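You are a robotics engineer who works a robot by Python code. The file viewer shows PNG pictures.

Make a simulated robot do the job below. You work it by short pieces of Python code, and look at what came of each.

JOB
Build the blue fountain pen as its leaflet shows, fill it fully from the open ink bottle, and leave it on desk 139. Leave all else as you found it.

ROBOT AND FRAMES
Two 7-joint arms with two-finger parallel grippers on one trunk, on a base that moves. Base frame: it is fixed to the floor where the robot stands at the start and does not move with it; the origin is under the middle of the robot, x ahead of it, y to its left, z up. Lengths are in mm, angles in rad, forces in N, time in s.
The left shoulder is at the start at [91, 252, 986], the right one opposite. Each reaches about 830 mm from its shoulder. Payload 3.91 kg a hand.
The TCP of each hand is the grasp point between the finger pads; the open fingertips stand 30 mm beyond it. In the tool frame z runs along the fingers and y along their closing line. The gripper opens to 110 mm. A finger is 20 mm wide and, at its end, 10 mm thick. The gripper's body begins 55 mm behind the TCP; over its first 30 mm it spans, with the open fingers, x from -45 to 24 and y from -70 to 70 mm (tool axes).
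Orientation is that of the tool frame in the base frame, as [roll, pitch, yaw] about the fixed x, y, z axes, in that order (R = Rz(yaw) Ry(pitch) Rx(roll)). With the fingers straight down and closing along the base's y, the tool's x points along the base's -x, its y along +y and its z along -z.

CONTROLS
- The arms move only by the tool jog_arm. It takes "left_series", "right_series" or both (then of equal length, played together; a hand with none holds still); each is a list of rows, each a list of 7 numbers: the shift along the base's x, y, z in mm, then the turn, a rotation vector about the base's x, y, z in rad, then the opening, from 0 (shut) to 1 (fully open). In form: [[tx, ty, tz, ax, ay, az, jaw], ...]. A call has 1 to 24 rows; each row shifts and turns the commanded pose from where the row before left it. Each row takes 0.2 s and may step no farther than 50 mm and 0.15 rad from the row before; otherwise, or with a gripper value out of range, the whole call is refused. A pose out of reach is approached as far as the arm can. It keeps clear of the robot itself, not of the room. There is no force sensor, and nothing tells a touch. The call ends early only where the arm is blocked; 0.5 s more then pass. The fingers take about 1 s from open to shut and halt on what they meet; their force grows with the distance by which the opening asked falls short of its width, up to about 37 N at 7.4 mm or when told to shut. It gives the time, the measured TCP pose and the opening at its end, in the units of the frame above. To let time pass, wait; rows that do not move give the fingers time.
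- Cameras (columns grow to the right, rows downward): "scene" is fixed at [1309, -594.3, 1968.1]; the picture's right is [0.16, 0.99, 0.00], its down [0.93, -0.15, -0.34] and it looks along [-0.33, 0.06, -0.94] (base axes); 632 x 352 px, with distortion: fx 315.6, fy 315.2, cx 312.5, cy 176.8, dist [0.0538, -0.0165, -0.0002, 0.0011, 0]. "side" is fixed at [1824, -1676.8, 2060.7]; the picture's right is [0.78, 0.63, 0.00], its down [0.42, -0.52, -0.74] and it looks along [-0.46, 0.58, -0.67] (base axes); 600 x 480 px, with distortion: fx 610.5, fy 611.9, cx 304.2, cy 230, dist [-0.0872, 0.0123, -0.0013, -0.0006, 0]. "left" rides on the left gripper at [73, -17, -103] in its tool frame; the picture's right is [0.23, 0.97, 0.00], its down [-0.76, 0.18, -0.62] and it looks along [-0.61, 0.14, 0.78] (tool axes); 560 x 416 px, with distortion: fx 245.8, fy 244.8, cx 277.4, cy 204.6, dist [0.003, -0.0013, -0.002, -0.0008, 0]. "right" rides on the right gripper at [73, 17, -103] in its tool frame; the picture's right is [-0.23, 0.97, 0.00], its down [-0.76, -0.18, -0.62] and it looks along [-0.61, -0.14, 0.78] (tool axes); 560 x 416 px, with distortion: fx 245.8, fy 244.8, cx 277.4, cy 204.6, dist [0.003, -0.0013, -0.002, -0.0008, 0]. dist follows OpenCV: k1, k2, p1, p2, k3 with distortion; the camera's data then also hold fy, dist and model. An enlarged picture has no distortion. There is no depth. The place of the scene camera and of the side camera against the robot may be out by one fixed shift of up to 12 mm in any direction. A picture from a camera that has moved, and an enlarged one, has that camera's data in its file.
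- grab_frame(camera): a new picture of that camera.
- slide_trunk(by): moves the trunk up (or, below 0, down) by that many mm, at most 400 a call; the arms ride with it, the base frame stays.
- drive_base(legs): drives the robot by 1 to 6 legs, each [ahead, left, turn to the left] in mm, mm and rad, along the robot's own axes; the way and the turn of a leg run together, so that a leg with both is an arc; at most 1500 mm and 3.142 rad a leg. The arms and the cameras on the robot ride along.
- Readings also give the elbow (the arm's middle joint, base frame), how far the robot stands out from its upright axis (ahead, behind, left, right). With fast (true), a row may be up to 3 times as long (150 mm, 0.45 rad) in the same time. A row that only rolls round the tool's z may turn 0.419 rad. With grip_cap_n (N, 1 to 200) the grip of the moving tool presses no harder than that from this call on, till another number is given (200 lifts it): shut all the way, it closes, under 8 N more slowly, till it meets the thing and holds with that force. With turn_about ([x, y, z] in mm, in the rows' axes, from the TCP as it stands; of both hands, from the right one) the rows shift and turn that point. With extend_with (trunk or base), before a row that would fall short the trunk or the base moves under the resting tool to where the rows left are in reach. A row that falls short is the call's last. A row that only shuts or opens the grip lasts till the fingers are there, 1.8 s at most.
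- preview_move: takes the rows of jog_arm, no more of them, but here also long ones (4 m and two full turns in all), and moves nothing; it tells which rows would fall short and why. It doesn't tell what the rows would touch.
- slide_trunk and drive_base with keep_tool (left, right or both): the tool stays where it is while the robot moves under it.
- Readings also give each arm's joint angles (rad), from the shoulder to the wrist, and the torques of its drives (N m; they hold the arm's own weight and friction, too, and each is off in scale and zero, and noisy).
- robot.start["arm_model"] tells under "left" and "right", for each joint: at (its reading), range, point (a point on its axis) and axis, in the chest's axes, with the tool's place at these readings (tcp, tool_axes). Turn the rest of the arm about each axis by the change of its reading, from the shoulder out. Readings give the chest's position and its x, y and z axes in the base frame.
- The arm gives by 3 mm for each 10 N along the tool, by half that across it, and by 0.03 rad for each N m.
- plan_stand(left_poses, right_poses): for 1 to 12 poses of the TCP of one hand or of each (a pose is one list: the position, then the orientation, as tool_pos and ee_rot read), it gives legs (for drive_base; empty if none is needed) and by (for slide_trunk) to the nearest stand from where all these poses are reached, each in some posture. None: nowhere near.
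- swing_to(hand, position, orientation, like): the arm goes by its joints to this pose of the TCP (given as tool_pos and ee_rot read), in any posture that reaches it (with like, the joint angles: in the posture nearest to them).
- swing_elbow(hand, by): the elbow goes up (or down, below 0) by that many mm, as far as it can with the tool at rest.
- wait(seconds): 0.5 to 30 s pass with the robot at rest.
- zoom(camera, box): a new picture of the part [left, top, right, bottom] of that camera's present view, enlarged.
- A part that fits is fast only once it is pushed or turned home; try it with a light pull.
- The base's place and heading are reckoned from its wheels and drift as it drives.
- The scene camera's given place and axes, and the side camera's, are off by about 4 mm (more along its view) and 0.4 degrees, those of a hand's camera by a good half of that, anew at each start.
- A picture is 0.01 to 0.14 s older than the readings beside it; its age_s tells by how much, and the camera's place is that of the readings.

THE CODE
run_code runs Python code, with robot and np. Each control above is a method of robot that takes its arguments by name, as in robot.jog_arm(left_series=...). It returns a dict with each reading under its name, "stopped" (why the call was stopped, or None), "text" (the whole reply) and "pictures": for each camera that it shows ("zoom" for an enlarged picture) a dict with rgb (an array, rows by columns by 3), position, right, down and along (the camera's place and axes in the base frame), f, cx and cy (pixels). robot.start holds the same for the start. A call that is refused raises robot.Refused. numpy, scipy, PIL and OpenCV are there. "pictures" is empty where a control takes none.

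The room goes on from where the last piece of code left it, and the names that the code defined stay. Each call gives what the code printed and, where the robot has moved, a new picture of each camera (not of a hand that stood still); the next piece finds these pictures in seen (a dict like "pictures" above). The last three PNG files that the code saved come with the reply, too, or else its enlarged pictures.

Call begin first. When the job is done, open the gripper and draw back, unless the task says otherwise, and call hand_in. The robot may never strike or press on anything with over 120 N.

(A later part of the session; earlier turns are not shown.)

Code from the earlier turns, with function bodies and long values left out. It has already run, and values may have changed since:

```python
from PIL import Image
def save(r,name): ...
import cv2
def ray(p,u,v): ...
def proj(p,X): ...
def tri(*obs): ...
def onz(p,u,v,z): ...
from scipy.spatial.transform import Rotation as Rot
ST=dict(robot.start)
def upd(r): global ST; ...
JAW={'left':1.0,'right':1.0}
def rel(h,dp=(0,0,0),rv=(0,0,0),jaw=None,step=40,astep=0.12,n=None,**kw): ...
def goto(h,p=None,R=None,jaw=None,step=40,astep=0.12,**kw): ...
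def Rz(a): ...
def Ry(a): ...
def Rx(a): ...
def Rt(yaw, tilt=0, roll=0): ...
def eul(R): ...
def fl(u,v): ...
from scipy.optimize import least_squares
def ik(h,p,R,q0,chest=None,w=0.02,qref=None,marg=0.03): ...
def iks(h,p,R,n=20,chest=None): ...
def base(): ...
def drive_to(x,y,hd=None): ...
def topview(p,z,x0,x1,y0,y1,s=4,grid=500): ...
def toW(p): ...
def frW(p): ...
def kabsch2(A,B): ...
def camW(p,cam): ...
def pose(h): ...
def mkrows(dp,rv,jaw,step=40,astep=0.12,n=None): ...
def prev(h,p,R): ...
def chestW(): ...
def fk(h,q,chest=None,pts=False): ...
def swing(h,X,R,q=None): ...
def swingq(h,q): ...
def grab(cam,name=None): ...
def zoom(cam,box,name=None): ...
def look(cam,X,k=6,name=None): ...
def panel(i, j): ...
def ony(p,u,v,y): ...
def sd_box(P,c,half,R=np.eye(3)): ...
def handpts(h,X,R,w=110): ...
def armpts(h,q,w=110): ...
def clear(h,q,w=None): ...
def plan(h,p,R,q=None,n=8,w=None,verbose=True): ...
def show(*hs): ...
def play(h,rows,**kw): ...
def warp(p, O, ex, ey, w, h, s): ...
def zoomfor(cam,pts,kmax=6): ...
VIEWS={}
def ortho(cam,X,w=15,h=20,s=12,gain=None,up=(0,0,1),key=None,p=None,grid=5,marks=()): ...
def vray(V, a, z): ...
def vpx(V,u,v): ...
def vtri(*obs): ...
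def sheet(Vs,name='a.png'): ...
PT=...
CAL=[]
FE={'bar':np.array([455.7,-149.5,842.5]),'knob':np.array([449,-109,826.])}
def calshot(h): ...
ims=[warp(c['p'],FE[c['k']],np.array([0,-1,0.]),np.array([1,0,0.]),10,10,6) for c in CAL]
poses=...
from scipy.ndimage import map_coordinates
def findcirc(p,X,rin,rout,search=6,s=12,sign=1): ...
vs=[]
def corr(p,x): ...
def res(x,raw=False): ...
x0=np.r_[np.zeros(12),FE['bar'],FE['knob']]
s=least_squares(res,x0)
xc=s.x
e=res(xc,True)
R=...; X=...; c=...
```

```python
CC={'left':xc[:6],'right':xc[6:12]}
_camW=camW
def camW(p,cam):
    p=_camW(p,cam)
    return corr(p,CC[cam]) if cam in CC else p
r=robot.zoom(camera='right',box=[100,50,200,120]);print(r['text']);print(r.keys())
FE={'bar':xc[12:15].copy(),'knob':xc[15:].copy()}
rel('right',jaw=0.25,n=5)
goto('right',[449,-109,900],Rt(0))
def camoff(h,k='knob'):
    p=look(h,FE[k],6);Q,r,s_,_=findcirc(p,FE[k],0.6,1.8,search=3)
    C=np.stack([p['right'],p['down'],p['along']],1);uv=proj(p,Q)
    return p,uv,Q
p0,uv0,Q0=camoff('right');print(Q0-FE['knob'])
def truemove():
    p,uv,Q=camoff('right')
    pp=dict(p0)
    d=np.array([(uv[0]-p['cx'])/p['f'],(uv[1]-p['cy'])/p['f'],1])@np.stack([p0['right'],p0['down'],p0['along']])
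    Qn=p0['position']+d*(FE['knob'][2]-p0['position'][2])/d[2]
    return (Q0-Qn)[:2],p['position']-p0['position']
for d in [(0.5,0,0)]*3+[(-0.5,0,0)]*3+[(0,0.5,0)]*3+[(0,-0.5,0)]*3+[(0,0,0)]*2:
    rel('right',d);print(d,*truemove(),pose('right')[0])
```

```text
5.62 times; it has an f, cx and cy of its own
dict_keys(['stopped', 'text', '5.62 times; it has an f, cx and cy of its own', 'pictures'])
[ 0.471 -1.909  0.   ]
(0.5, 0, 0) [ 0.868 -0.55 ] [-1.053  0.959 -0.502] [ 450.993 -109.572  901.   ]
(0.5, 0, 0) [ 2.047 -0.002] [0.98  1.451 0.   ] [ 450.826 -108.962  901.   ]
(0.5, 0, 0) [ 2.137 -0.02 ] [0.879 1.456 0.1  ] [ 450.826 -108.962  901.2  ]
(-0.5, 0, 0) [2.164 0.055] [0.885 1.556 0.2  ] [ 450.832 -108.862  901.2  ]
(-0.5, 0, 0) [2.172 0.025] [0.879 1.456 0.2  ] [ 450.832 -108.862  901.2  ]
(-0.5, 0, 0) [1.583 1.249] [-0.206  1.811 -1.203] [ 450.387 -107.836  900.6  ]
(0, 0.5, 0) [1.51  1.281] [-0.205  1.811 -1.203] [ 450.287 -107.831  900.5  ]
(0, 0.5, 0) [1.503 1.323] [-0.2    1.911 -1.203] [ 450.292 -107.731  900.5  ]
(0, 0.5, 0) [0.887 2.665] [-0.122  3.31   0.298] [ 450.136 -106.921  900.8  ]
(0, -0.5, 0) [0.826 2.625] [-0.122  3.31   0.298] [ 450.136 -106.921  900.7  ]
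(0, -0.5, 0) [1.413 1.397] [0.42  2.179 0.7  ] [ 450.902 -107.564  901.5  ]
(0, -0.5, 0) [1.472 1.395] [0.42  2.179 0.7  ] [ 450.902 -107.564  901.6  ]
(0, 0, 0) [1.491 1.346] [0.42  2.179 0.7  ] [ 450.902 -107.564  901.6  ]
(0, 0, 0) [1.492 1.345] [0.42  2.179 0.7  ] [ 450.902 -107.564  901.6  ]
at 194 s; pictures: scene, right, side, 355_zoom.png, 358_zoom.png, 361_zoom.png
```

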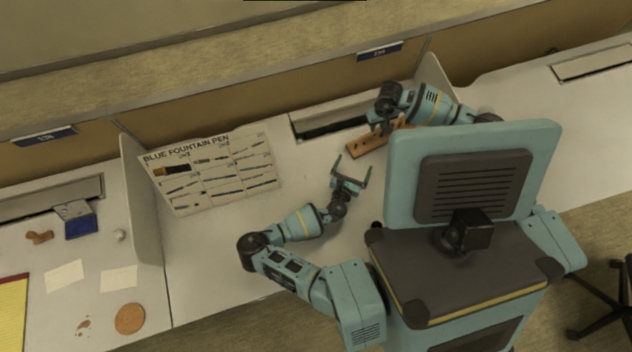

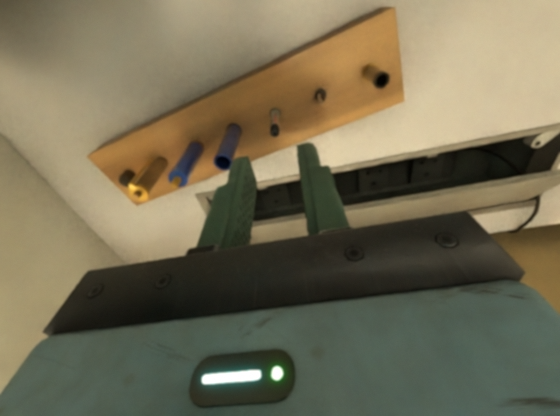

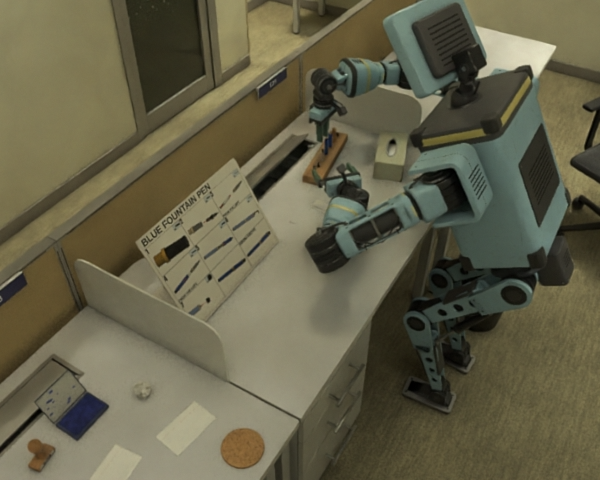

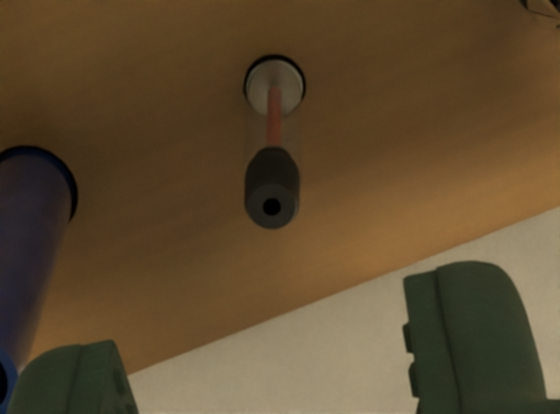

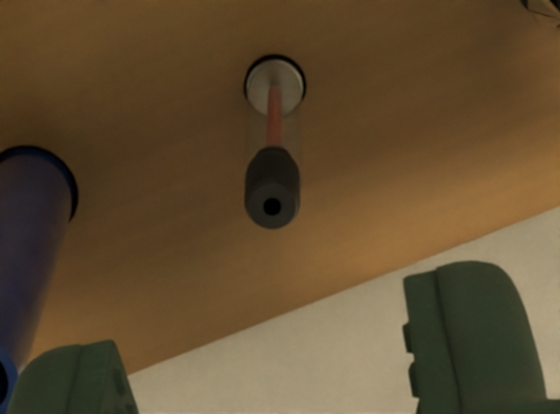

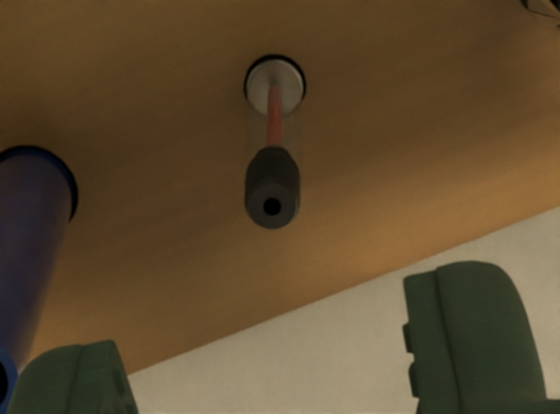

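```python
def hop(h,d,up=6,wait=1):
    d=np.array(d,float)
    rows=mkrows(d+[0,0,up],(0,0,0),JAW[h],n=1)+mkrows((0,0,0),(0,0,0),JAW[h],n=wait)+mkrows([0,0,-up],(0,0,0),JAW[h],n=2)
    return play(h,rows)
for d in [(0,0,0)]*4+[(0.5,0,0)]*3+[(-0.5,0,0)]*3+[(0,0.5,0)]*3+[(0,-0.5,0)]*3:
    hop('right',d);print(d,*truemove(),pose('right')[0],ST['right_joint angles'])
save_=Image.fromarray(np.zeros((8,8,3),'u1')).save('a.png')
```

```text
(0, 0, 0) [1.029 0.403] [ 0.705  1.962 -0.602] [ 449.911 -109.212  900.1  ] [2.04, 0.255, -1.485, 1.185, -1.648, 1.618, -2.222]
(0, 0, 0) [ 1.667 -0.183] [ 1.687  1.609 -1.402] [ 450.821 -109.062  900.3  ] [2.04, 0.255, -1.485, 1.182, -1.648, 1.618, -2.225]
(0, 0, 0) [0.622 0.004] [-0.098  1.908 -0.901] [ 449.679 -109.801  900.2  ] [2.039, 0.257, -1.485, 1.185, -1.649, 1.618, -2.222]
(0, 0, 0) [0.835 0.44 ] [-0.077  2.307 -0.902] [ 449.8   -109.407  900.2  ] [2.039, 0.255, -1.485, 1.183, -1.649, 1.618, -2.222]
(0.5, 0, 0) [0.744 0.56 ] [ 0.029  2.401 -1.301] [ 449.806 -109.307  899.8  ] [2.039, 0.255, -1.485, 1.183, -1.649, 1.618, -2.222]
(0.5, 0, 0) [2.017 0.658] [ 0.907  1.948 -0.901] [ 450.554 -108.446  900.2  ] [2.039, 0.251, -1.485, 1.176, -1.649, 1.618, -2.227]
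(0.5, 0, 0) [ 3.328 -0.002] [ 1.392  1.727 -0.703] [ 451.919 -109.122  901.8  ] [2.04, 0.25, -1.484, 1.171, -1.649, 1.62, -2.231]
(-0.5, 0, 0) [3.062 0.29 ] [ 1.208  2.037 -0.903] [ 451.736 -108.811  901.6  ] [2.039, 0.25, -1.484, 1.171, -1.649, 1.618, -2.231]
(-0.5, 0, 0) [1.99  0.765] [1.155 1.034 0.397] [ 450.842 -108.662  900.4  ] [2.039, 0.251, -1.484, 1.176, -1.649, 1.618, -2.225]
(-0.5, 0, 0) [2.181 0.789] [1.16  1.133 0.697] [ 450.848 -108.562  900.7  ] [2.039, 0.251, -1.484, 1.176, -1.649, 1.62, -2.225]
(0, 0.5, 0) [0.529 0.403] [ 0.074  1.398 -0.301] [ 450.743 -108.657  900.3  ] [2.037, 0.255, -1.484, 1.185, -1.651, 1.62, -2.222]
(0, 0.5, 0) [0.927 1.43 ] [-0.173  2.409 -1.403] [ 450.569 -106.344  899.9  ] [2.037, 0.251, -1.484, 1.182, -1.651, 1.62, -2.222]
(0, 0.5, 0) [1.096 1.44 ] [-0.167  2.508 -0.903] [ 450.474 -106.239  900.4  ] [2.039, 0.251, -1.482, 1.182, -1.651, 1.62, -2.222]
(0, -0.5, 0) [1.428 1.227] [ 2.104  1.885 -1.202] [ 451.053 -108.474  899.1  ] [2.037, 0.251, -1.484, 1.178, -1.651, 1.62, -2.224]
(0, -0.5, 0) [1.542 1.06 ] [ 1.892  1.696 -0.902] [ 450.942 -108.668  899.5  ] [2.037, 0.253, -1.482, 1.18, -1.651, 1.62, -2.224]
(0, -0.5, 0) [0.678 1.305] [-0.002  1.796 -0.201] [ 450.12  -107.221  901.6  ] [2.037, 0.253, -1.482, 1.185, -1.651, 1.62, -2.22]
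at 212 s; pictures: scene, side, a.png
```

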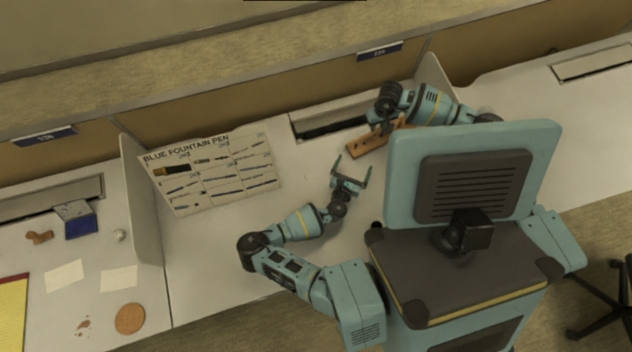

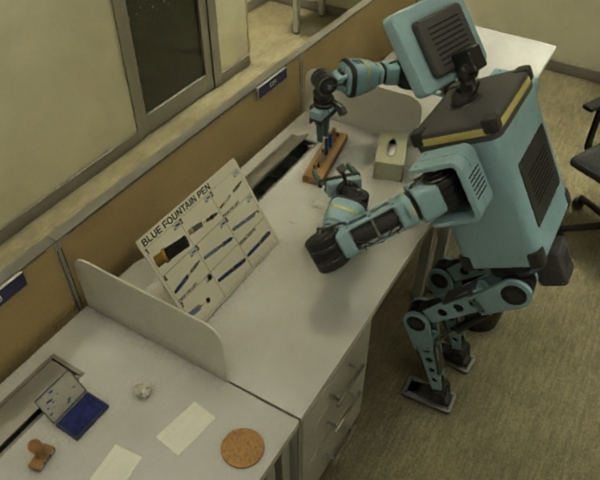

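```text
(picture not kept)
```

```python
np.set_printoptions(precision=2)
def plan_view(cam,X,half=12,s=20,p=None):
    X=np.array(X,float);ex=np.array([0,-1,0.]);ey=np.array([1,0,0.])
    if p is None: p=zoomfor(cam,[X+ex*a*half+ey*b*half for a in(-1,1) for b in(-1,1)])
    im=warp(p,X,ex,ey,half,half,s);im=(255*(im/255.)**0.7).astype('u1');n=im.shape[0]
    for a in range(-int(half),int(half)+1):
        i=int(round((a+half)*s-0.5));L=10 if a%5==0 else 4
        for(q0,q1) in(((i,0),(i,L)),((i,n-1),(i,n-1-L)),((0,i),(L,i)),((n-1,i),(n-1-L,i))): cv2.line(im,q0,q1,(255,255,0),1)
    cv2.drawMarker(im,(n//2,n//2),(0,255,255),cv2.MARKER_CROSS,8,1)
    return im
u=(FE['bar']-FE['knob'])*[1,1,0];print(u,np.linalg.norm(u))
PT['nib']=np.r_[FE['knob'][:2]-u[:2],790];PT['sec']=np.r_[FE['knob'][:2]-2*u[:2],795]
goto('right',[442,-68,865],Rt(0))
a=ortho('right',PT['nib'],12,22,14,key='nr');b=ortho('left',PT['nib'],12,22,14,key='nl')
c=ortho('right',PT['sec'],12,22,14,key='sr');d=ortho('left',PT['sec'],12,22,14,key='sl')
sheet([a,b,c,d],'a.png');sheet([plan_view('right',[*PT['nib'][:2],792]),plan_view('right',[*PT['sec'][:2],809])],'b.png');print(PT['nib'],PT['sec'])
```

```text
[  7.29 -41.88   0.  ] 42.50938282331861
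nr right ex [-0.19 -0.98  0.  ] elev 67 dist 195 size 336 616
nl left ex [-0.71 -0.71  0.  ] elev 32 dist 291 size 336 616
sr right ex [ 0.39 -0.92  0.  ] elev 68 dist 189 size 336 616
sl left ex [-0.62 -0.79  0.  ] elev 35 dist 261 size 336 616
[441.71 -67.53 790.  ] [434.42 -25.65 795.  ]
at 213 s; pictures: scene, right, side, a.png, b.png
```

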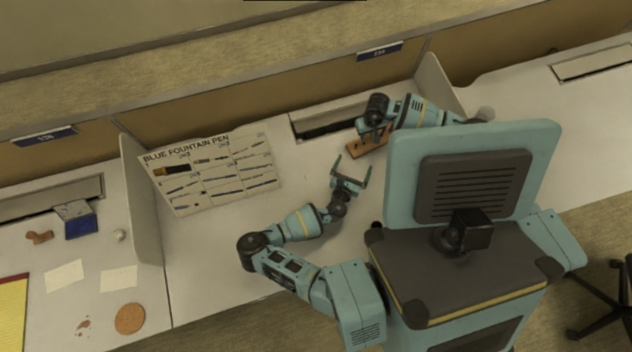

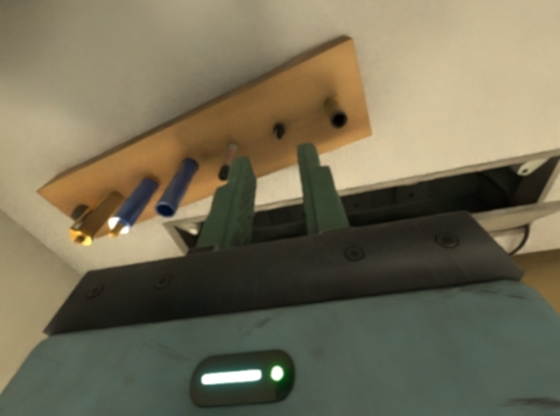

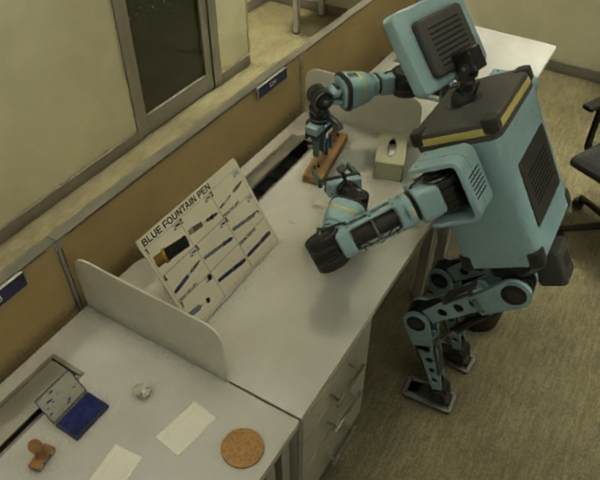

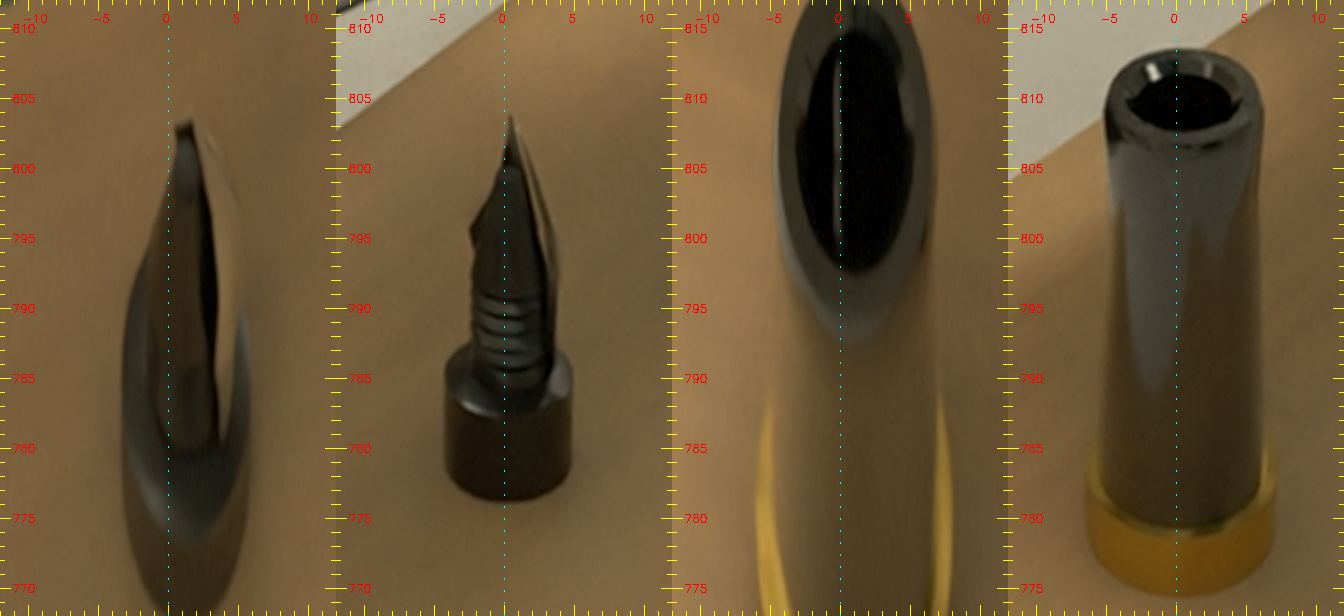

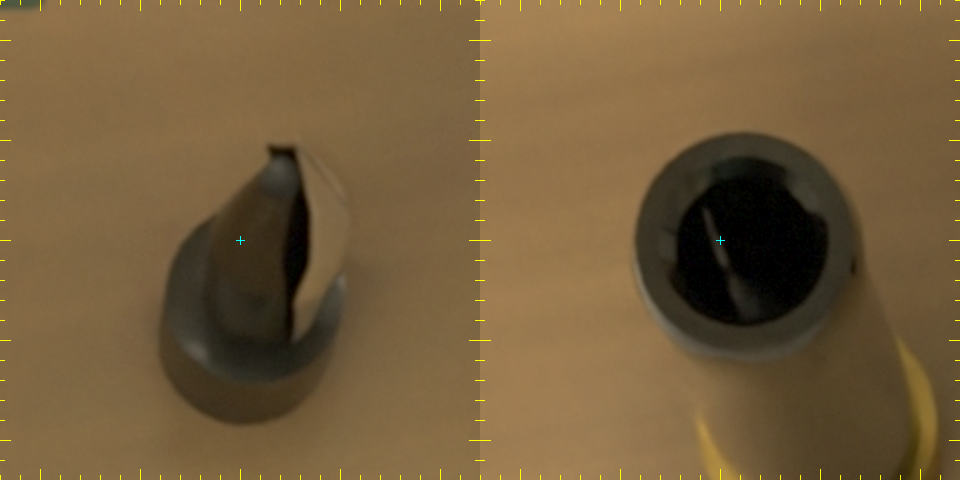

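```python
V=VIEWS
print(vtri((V['nr'],1.2,803),(V['nl'],0.5,803.7)),vtri((V['sr'],1.2,806),(V['sl'],0.5,810.2)),vtri((V['nr'],1.2,785.5),(V['nl'],0.3,785.2)))
def fine(h,p,R=None,tol=1.0,n=3):
    for i in range(n):
        p0,R0=pose(h)
        ea=0 if R is None else np.linalg.norm(Rot.from_matrix(R@R0.T).as_rotvec())
        e=np.array(p)-p0
        if np.linalg.norm(e)<tol and ea<0.006: break
        rv=np.zeros(3) if R is None else Rot.from_matrix(R@R0.T).as_rotvec()
        g=1.0 if i==0 else 0.7
        rel(h,e*g,rv*g,step=15)
    return pose(h)[0]-p
def jaw(h,mm,n=1,**kw):
    JAW[h]=float(np.clip(mm/110,0,1));r=play(h,[[0,0,0,0,0,0,JAW[h]]]*n,**kw);return ST[h+'_width']
print(jaw('right',22))
print(fine('right',[441.7,-68.2,835],Rt(0.17)))
print(fine('right',[441.7,-68.2,813],Rt(0.17)))
X=[441.7,-68.2,788]
sheet([ortho('right',X,22,22,12,key='r'),ortho('left',X,30,22,12,key='l')],'a.png');show('right')
```

```text
(array([441.65, -68.55, 803.2 ]), array([0.28, 0.28])) (array([434.13, -26.88, 809.45]), array([0.72, 0.72])) (array([442.13, -68.68, 784.38]), array([0.23, 0.23]))
21.6
[ 0.07  0.69 -0.1 ]
[ 0.41 -0.43  0.1 ]
r right ex [-0.03 -1.    0.  ] elev 59 dist 150 size 528 528
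l left ex [-0.71 -0.71  0.  ] elev 33 dist 292 size 720 528
right [442.1 -68.6 813.1] z [0.0, -0.001, -1.0] x [-0.986, -0.167, 0.0] w 21.6 q [1.913, 0.15, -1.552, 1.098, -1.73, 1.48, -2.36] elb [ 239. -301. 1036.]
   near {'desk': 31, 'rack': 4, 'parts': 20}
at 217 s; pictures: scene, right, side, a.png
```

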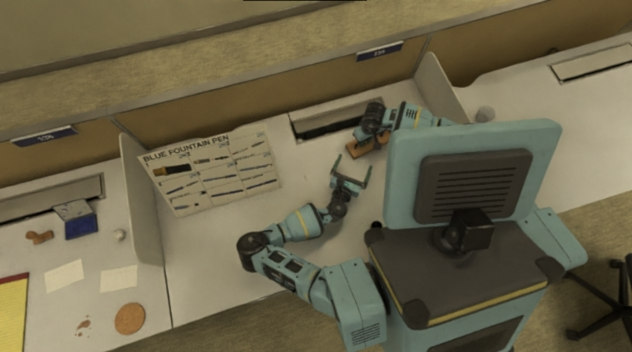

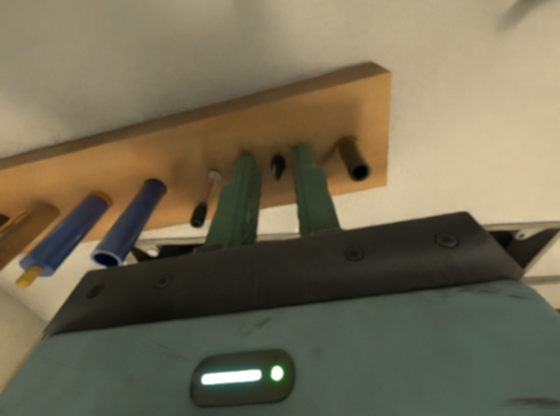

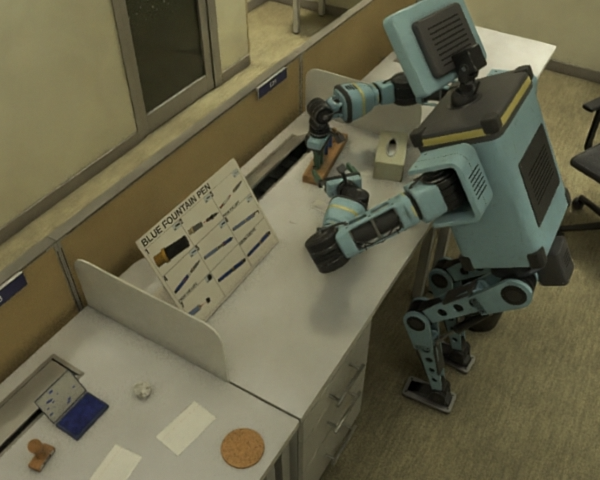

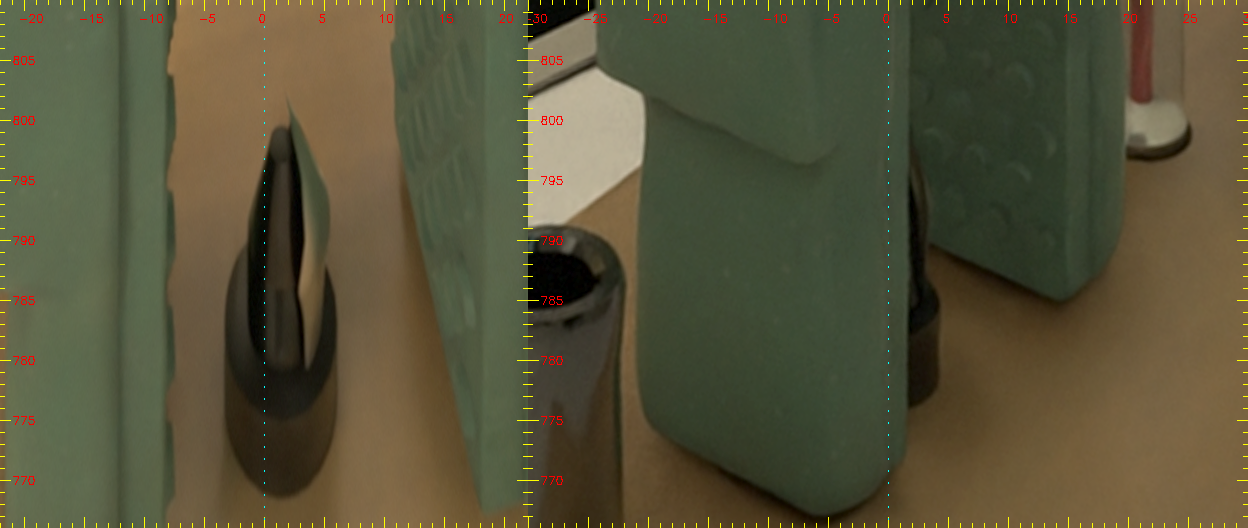

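```python
def tips(h,w=None):
    X,R=pose(h);w=ST[h+'_width'] if w is None else w
    return [X+R@np.array([a*10,b*w/2,30]) for a in(-1,1) for b in(-1,1)]
# camera in the tool frame (nominal + fitted)
def camtool(h):
    Ps=[c['p'] for c in CAL if c['h']==h];o=[];C=[]
    for p in Ps:
        p=corr(p,CC[h]);X,R=p['tool'];o.append((p['position']-X)@R);C.append(R.T@np.stack([p['right'],p['down'],p['along']],1))
    return np.mean(o,0),Rot.from_matrix(np.array(C)).mean().as_matrix()
CT={h:camtool(h) for h in('left','right')};print(CT)
def intool(p):
    q=dict(p);o,C=CT[p['cam']];q['position']=o;q['right'],q['down'],q['along']=C.T;return q
def toolof(p):
    o,C=CT[p['cam']];R=np.stack([p['right'],p['down'],p['along']],1)@C.T;return p['position']-R@o,R
X=[441.7,-68.2,783]
a=ortho('right',X,22,26,12,key='r');Xt,Rt_=toolof(a['p']);print(Xt)
mk=[Xt+Rt_@np.array([a_*10,b*21.6/2,30]) for a_ in(-1,1) for b in(-1,1)]
a=ortho('right',X,22,26,12,p=a['p'],marks=mk)
sheet([a,ortho('left',X,30,26,12,key='l',marks=mk)],'a.png')
```

```text
{'left': (array([  75.73,  -16.63, -104.91]), array([[ 0.22, -0.76, -0.61],
       [ 0.97,  0.17,  0.14],
       [-0.  , -0.63,  0.78]])), 'right': (array([  74.2 ,   16.7 , -104.44]), array([[-0.23, -0.76, -0.61],
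       [ 0.97, -0.18, -0.14],
       [-0.01, -0.63,  0.78]]))}
r right ex [-0.03 -1.    0.  ] elev 60 dist 154 size 528 624
[441.19 -70.19 812.32]
 right ex [-0.03 -1.    0.  ] elev 60 dist 154 size 528 624
l left ex [-0.71 -0.71  0.  ] elev 34 dist 295 size 720 624
at 217 s; pictures: a.png
```

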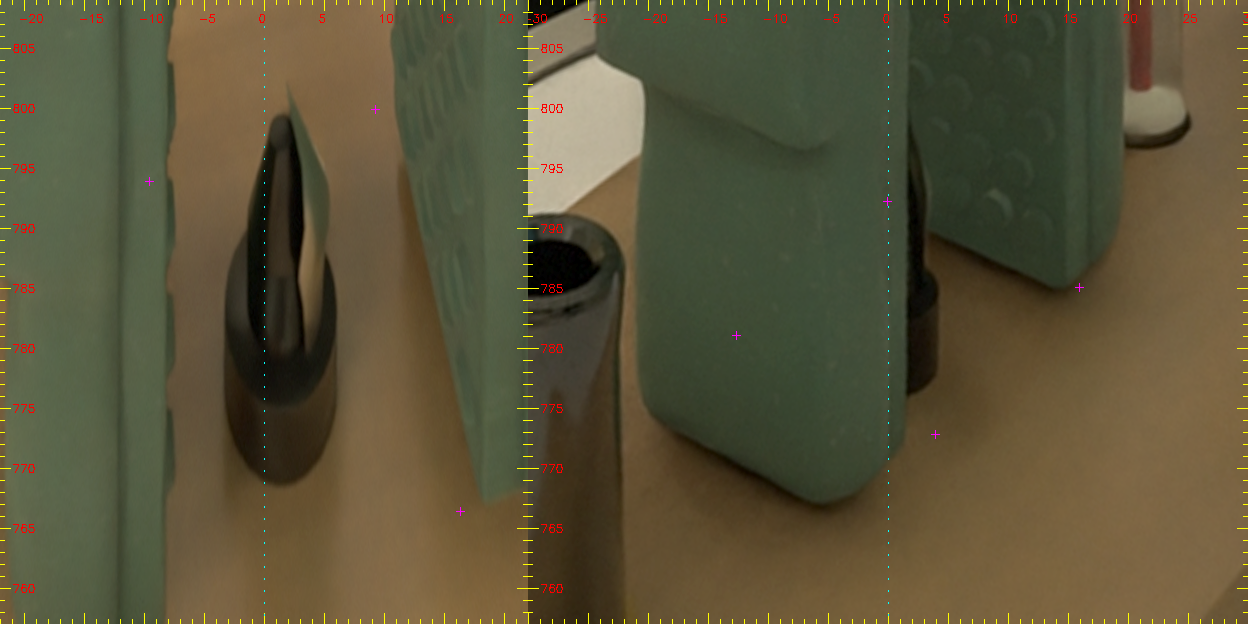

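```python
V=VIEWS
c=vtri((V['r'],18.2,767.2),(V['l'],14.3,784.8));n=vtri((V['r'],1.4,782.8),(V['l'],-0.3,785.3));print(c,n,(c[0]-n[0])@Rz(0.17))
print('corner in tool',(c[0]-Xt)@Rt_)
```

```text
(array([435.84, -84.34, 779.52]), array([0.94, 0.94])) (array([441.95, -69.19, 784.1 ]), array([0.98, 0.98])) [ -8.59 -13.9   -4.59]
corner in tool [  7.6  -12.96  32.85]
at 217 s; pictures: none, as the robot has not moved
```

```python
rel('right',Rz(0.17)@[0,1.4,0])
jaw('right',14)
a=ortho('right',X,22,26,10,key='r')
print(jaw('right',0,grip_cap_n=30))
b=ortho('right',X,22,26,10,key='r')
rel('right',[0,0,30],step=6)
X2=np.array(X)+[0,0,25]
c=ortho('right',X2,15,26,10,key='r');d=ortho('left',X2,25,26,10,key='l');sheet([a,b,c,d]);show('right')
```

```text
r right ex [-0.06 -1.    0.  ] elev 60 dist 155 size 440 520
7.8
r right ex [-0.06 -1.    0.  ] elev 60 dist 155 size 440 520
r right ex [-0.06 -1.    0.  ] elev 61 dist 159 size 300 520
l left ex [-0.71 -0.71  0.  ] elev 29 dist 282 size 500 520
right [442.  -65.9 843.1] z [0.0, -0.002, -1.0] x [-0.986, -0.169, 0.0] w 7.7 q [1.957, 0.154, -1.531, 1.121, -1.703, 1.527, -2.346] elb [ 241. -301. 1049.]
   near {'rack': 34, 'parts': 48}
at 220 s; pictures: scene, right, side, a.png
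```

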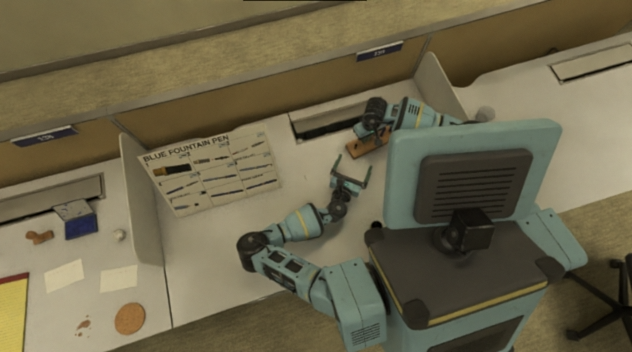

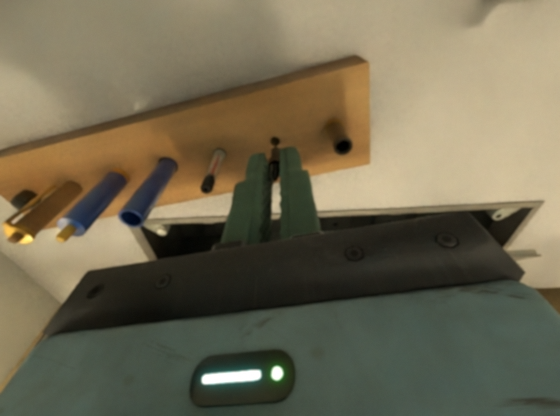

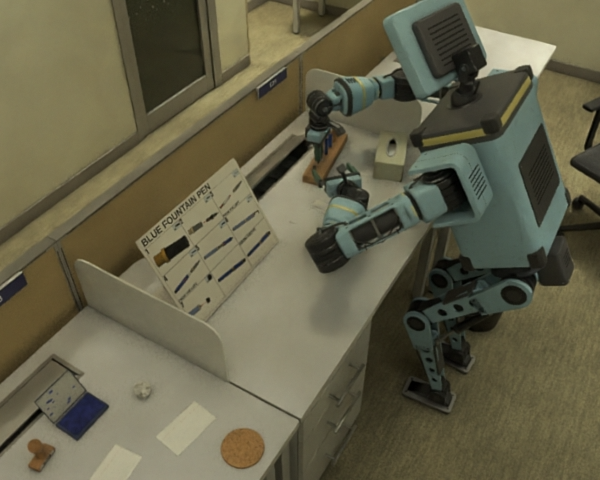

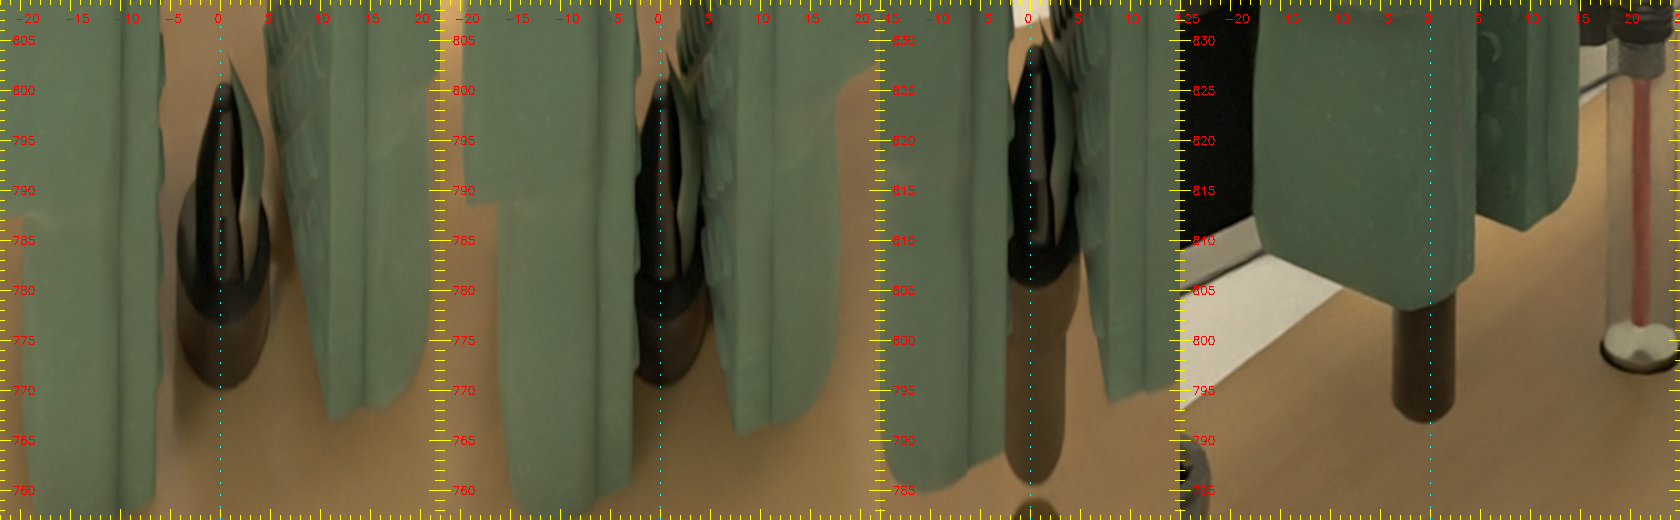

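```python
rel('right',[0,0,25],step=15)
print(fine('right',[434.3,-25.8,864],Rt(0.17)))
def two(X,w=10,h=15,s=20,name='a.png',hr=None):
    a=ortho('right',X,w,hr or h,s,key='r');b=ortho('left',X,w,h,s,key='l');sheet([a,b],name);return a,b
def lat(dr,dl):
    # horizontal shift that moves a thing by dr in the right view and dl in the left view
    A=np.array([VIEWS['r']['ex'][:2],VIEWS['l']['ex'][:2]]);return np.r_[np.linalg.solve(A,[dr,dl]),0]
SEC=np.array([434.2,-26.5,812])
two(SEC,10,18);
```

```text
[ 0.28  0.75 -0.1 ]
r right ex [-0.04 -1.    0.  ] elev 64 dist 174 size 400 720
l left ex [-0.62 -0.78  0.  ] elev 32 dist 251 size 400 720
at 223 s; pictures: scene, right, side, a.png
```

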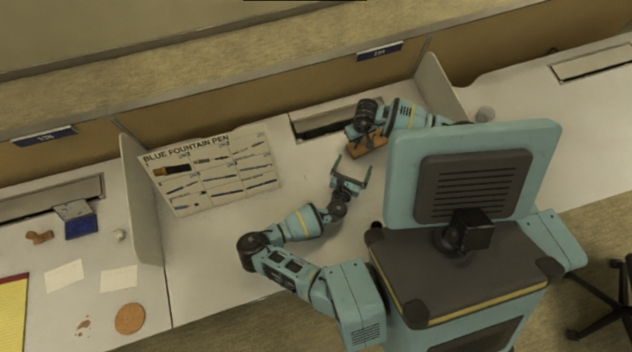

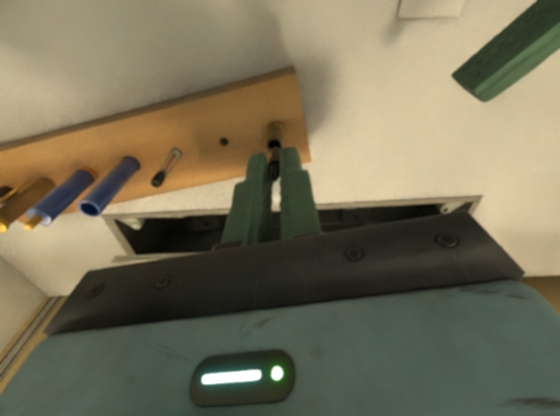

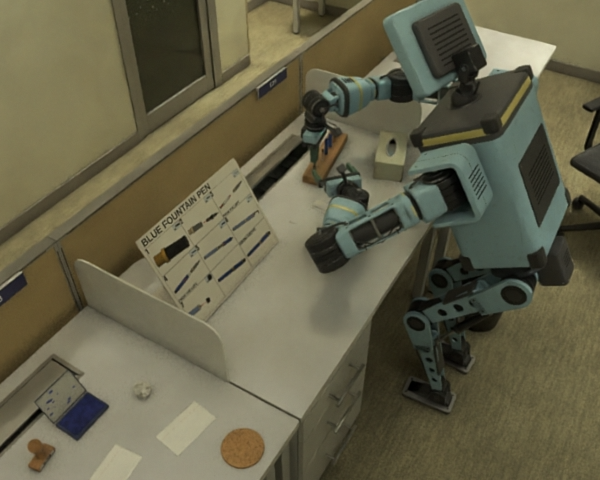

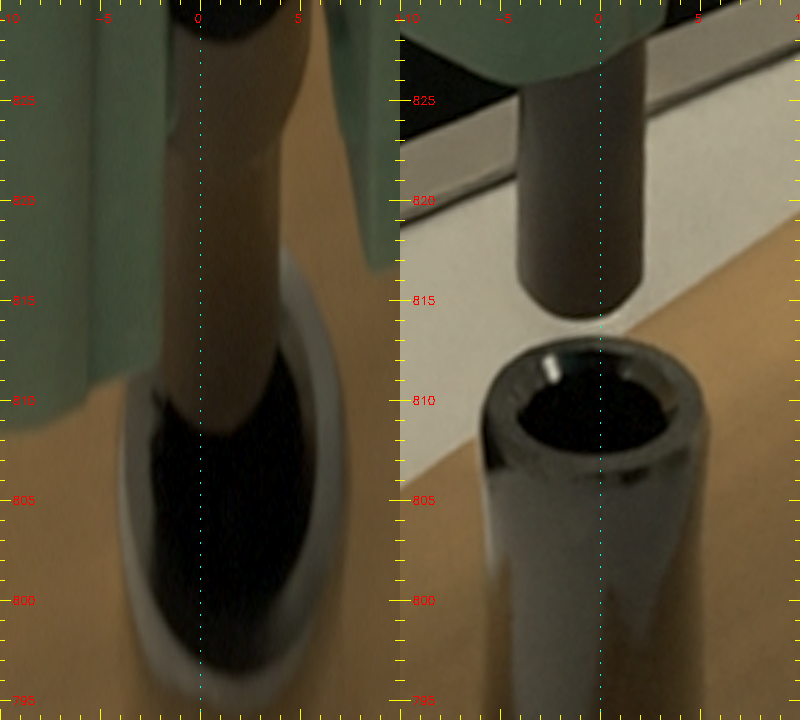

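```python
d=lat(0.85,0.7);print(d)
rel('right',d+[0,0,-4],n=3);two(SEC,10,18);show('right')
```

```text
[-0.06 -0.85  0.  ]
r right ex [-0.03 -1.    0.  ] elev 63 dist 171 size 400 720
l left ex [-0.62 -0.78  0.  ] elev 32 dist 251 size 400 720
right [435.3 -27.6 860.8] z [0.004, 0.009, -1.0] x [-0.985, -0.17, -0.006] w 7.7 q [1.983, 0.066, -1.518, 1.075, -1.691, 1.548, -2.306] elb [ 244. -271. 1059.]
   near {'rack': 52}
at 223 s; pictures: scene, right, side, a.png
```

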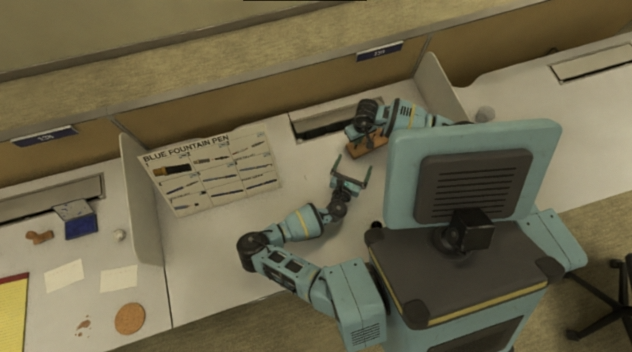

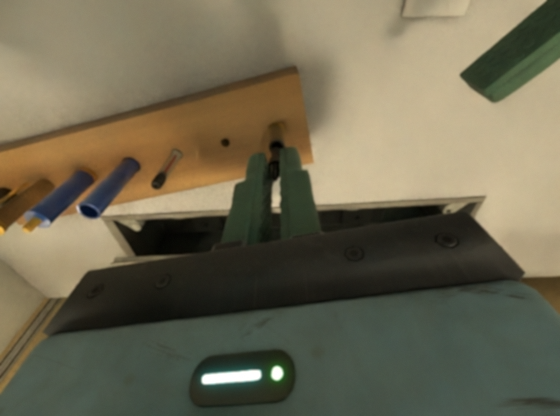

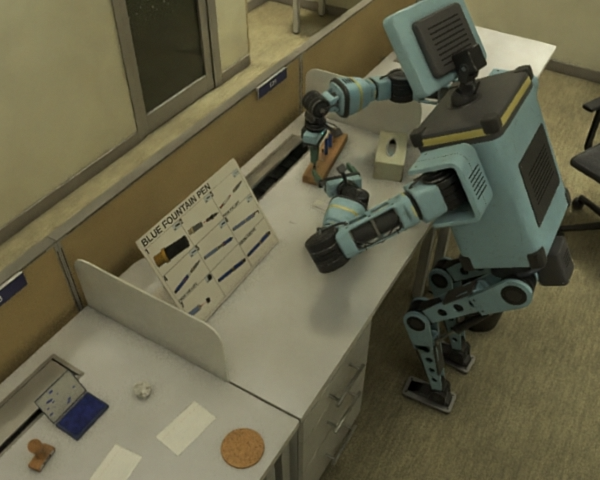

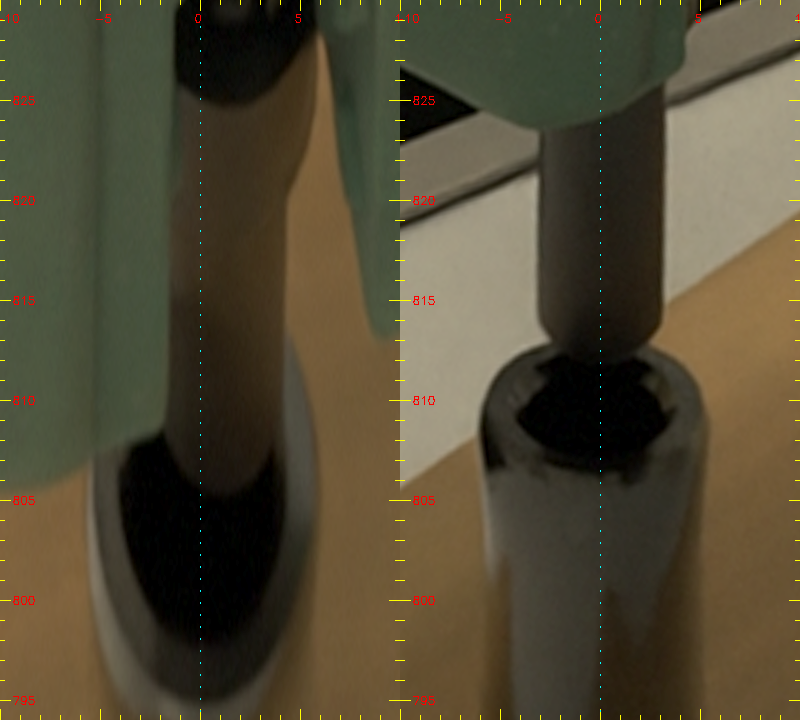

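```python
d=lat(-0.95,-0.25)*0.55;print(d)
rel('right',d+[0,0,-2],n=2);rel('right',[0,0,-7],n=5);two(SEC,10,18);show('right');print(ST['right_joint torques'])
```

```text
[-0.46  0.54  0.  ]
r right ex [-0.03 -1.    0.  ] elev 62 dist 164 size 400 720
l left ex [-0.62 -0.78  0.  ] elev 32 dist 251 size 400 720
right [434.3 -24.7 852.4] z [0.004, 0.01, -1.0] x [-0.985, -0.17, -0.006] w 7.7 q [1.97, 0.065, -1.524, 1.073, -1.698, 1.536, -2.306] elb [ 242. -270. 1055.]
   near {'rack': 44}
[20.49, -0.59, 6.36, 0.49, -0.02, 0.0, -0.06]
at 225 s; pictures: scene, right, side, a.png
```

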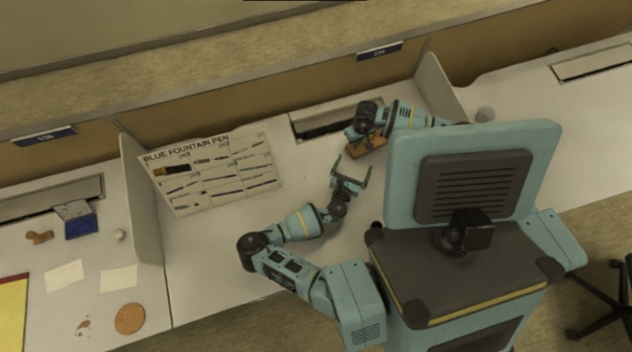

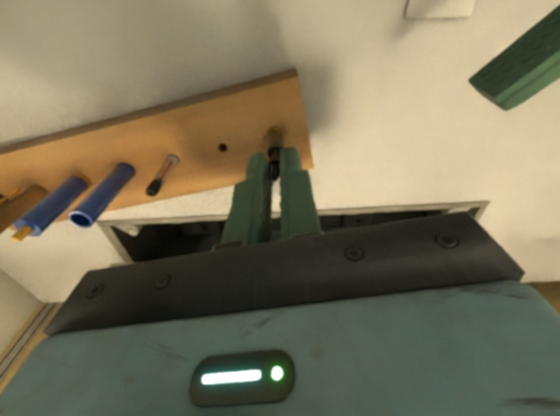

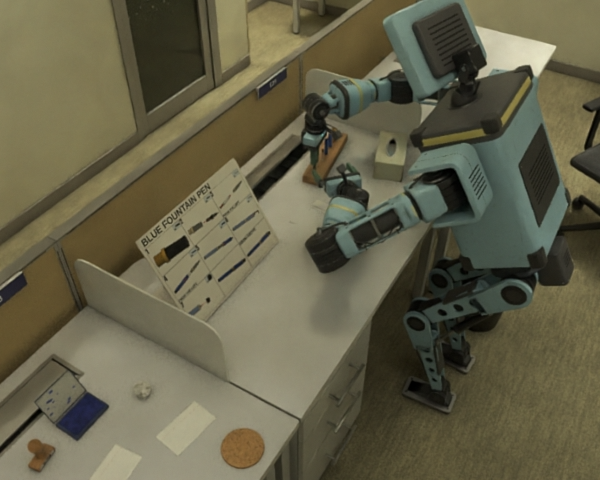

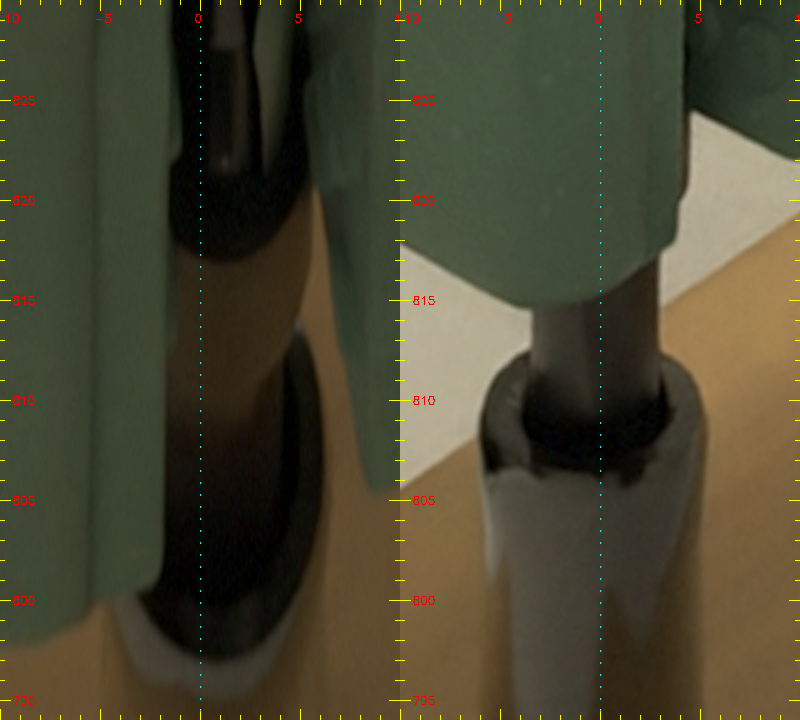

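```python
def jac(h):
    X,R,Pp,AX=fk(h,ST[h+'_joint angles'],pts=True)
    return np.hstack([np.cross(AX,X-Pp)/1000,AX])  # 7x6
def tq(h): return np.array(ST[h+'_joint torques'])
def force(h,t0):
    J=jac(h)[:,:3];w=np.array([1,1,1,1.5,3,3,3.]);return -np.linalg.lstsq(J*w[:,None],(tq(h)-t0)*w,rcond=None)[0]
def push(h,d,n,t0=None,fmax=25,rv=(0,0,0)):
    t0=tq(h) if t0 is None else t0;p0=pose(h)[0]
    for i in range(n):
        rel(h,d,rv,n=1);F=force(h,t0);p=pose(h)[0]
        print(i+1,'cmd',np.round(np.array(d)*(i+1),1),'got',(p-p0).round(1),'z %.1f'%p[2],'F',F.round(1),'w',ST[h+'_width'],'t7',tq(h)[6])
        if np.linalg.norm(F)>fmax: break
T0=tq('right')
push('right',[0,0,-1.5],9,T0,fmax=22)
two(SEC,10,18);
```

```text
1 cmd [ 0.   0.  -1.5] got [ 0.6 -1.  -2. ] z 850.4 F [-0.3 -0.4 -0.5] w 7.7 t7 -0.03
2 cmd [ 0.  0. -3.] got [-1.  -1.1 -2.6] z 849.8 F [ 0.5  0.1 -0.7] w 7.7 t7 -0.07
3 cmd [ 0.   0.  -4.5] got [ 0.3 -1.9 -3.4] z 849.0 F [ 0.4 -0.3  0.4] w 7.7 t7 -0.09
4 cmd [ 0.  0. -6.] got [ 0.3 -1.3 -4.7] z 847.7 F [ 0.1 -0.6  3. ] w 7.7 t7 -0.04
5 cmd [ 0.   0.  -7.5] got [ 0.3 -1.3 -5.2] z 847.2 F [ 0.7 -0.7  3.6] w 7.7 t7 -0.09
6 cmd [ 0.  0. -9.] got [-0.3  0.  -6.3] z 846.1 F [ 0.2 -0.7  5.2] w 7.7 t7 -0.07
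7 cmd [  0.    0.  -10.5] got [-0.3 -1.3 -8.7] z 843.7 F [-0.1 -0.7  4.4] w 7.7 t7 -0.07
8 cmd [  0.   0. -12.] got [  0.4  -1.2 -10.9] z 841.5 F [ 0.2 -0.7  4.3] w 7.7 t7 -0.04
9 cmd [  0.    0.  -13.5] got [ -0.5  -1.4 -10.5] z 841.9 F [-0.  -1.   5.6] w 7.7 t7 -0.09
r right ex [-0.02 -1.    0.  ] elev 60 dist 154 size 400 720
l left ex [-0.62 -0.78  0.  ] elev 32 dist 252 size 400 720
at 229 s; pictures: scene, right, side, a.png
```

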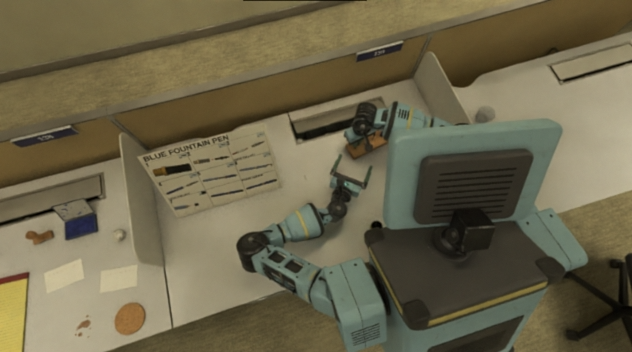

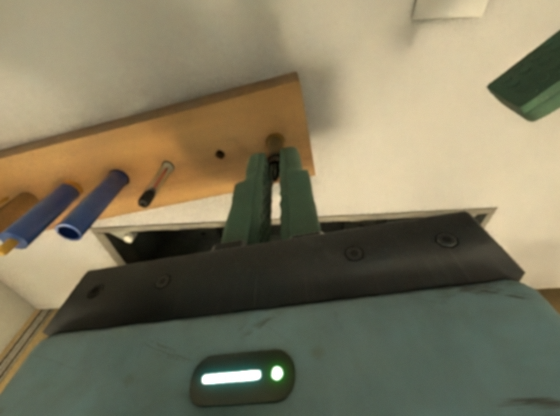

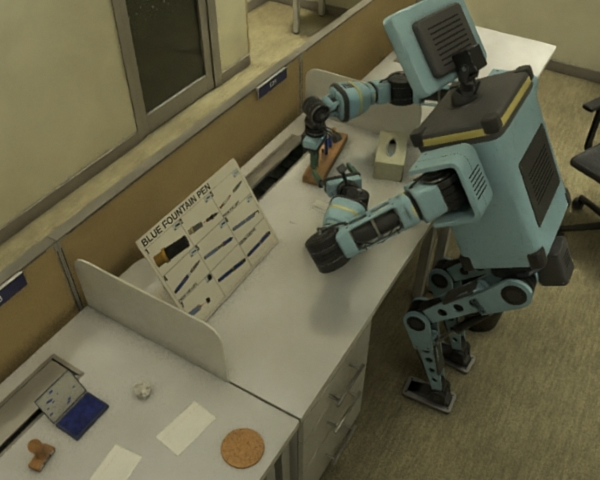

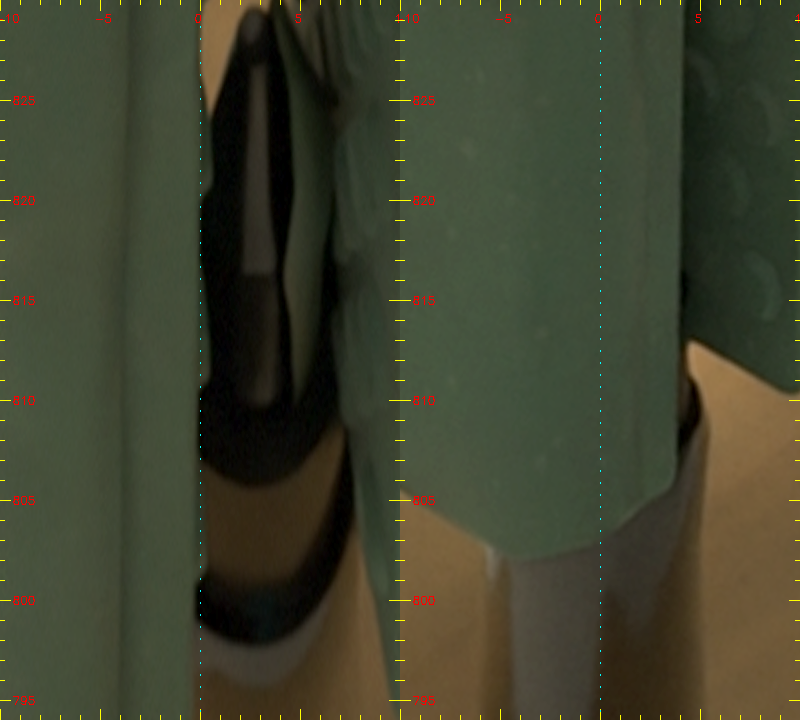

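```python
push('right',[0,0,-1.0],7,T0,fmax=16)
two(SEC,10,18);
```

```text
1 cmd [ 0.  0. -1.] got [ 0.   0.1 -0.1] z 841.8 F [-0.7 -1.5  7.9] w 7.7 t7 -0.08
2 cmd [ 0.  0. -2.] got [-0.1 -0.1 -0.2] z 841.7 F [0.9 0.1 9.6] w 7.7 t7 -0.02
3 cmd [ 0.  0. -3.] got [-0.  -0.1 -0.5] z 841.4 F [ 0.  -1.3  9.4] w 7.7 t7 -0.12
4 cmd [ 0.  0. -4.] got [ 0.4  0.5 -0.7] z 841.2 F [ 0.9  0.  11.4] w 7.7 t7 -0.04
5 cmd [ 0.  0. -5.] got [ 0.5  0.6 -1. ] z 840.9 F [-0.2 -1.5 13.9] w 7.7 t7 -0.1
6 cmd [ 0.  0. -6.] got [ 0.9  0.2 -2.1] z 839.8 F [ 0.6 -0.3 13.3] w 7.6 t7 -0.01
7 cmd [ 0.  0. -7.] got [ 0.9  0.1 -2.1] z 839.8 F [-0.2 -0.6 15.9] w 7.6 t7 -0.06
r right ex [-0.02 -1.    0.  ] elev 60 dist 153 size 400 720
l left ex [-0.62 -0.79  0.  ] elev 32 dist 252 size 400 720
at 232 s; pictures: scene, side, a.png
```

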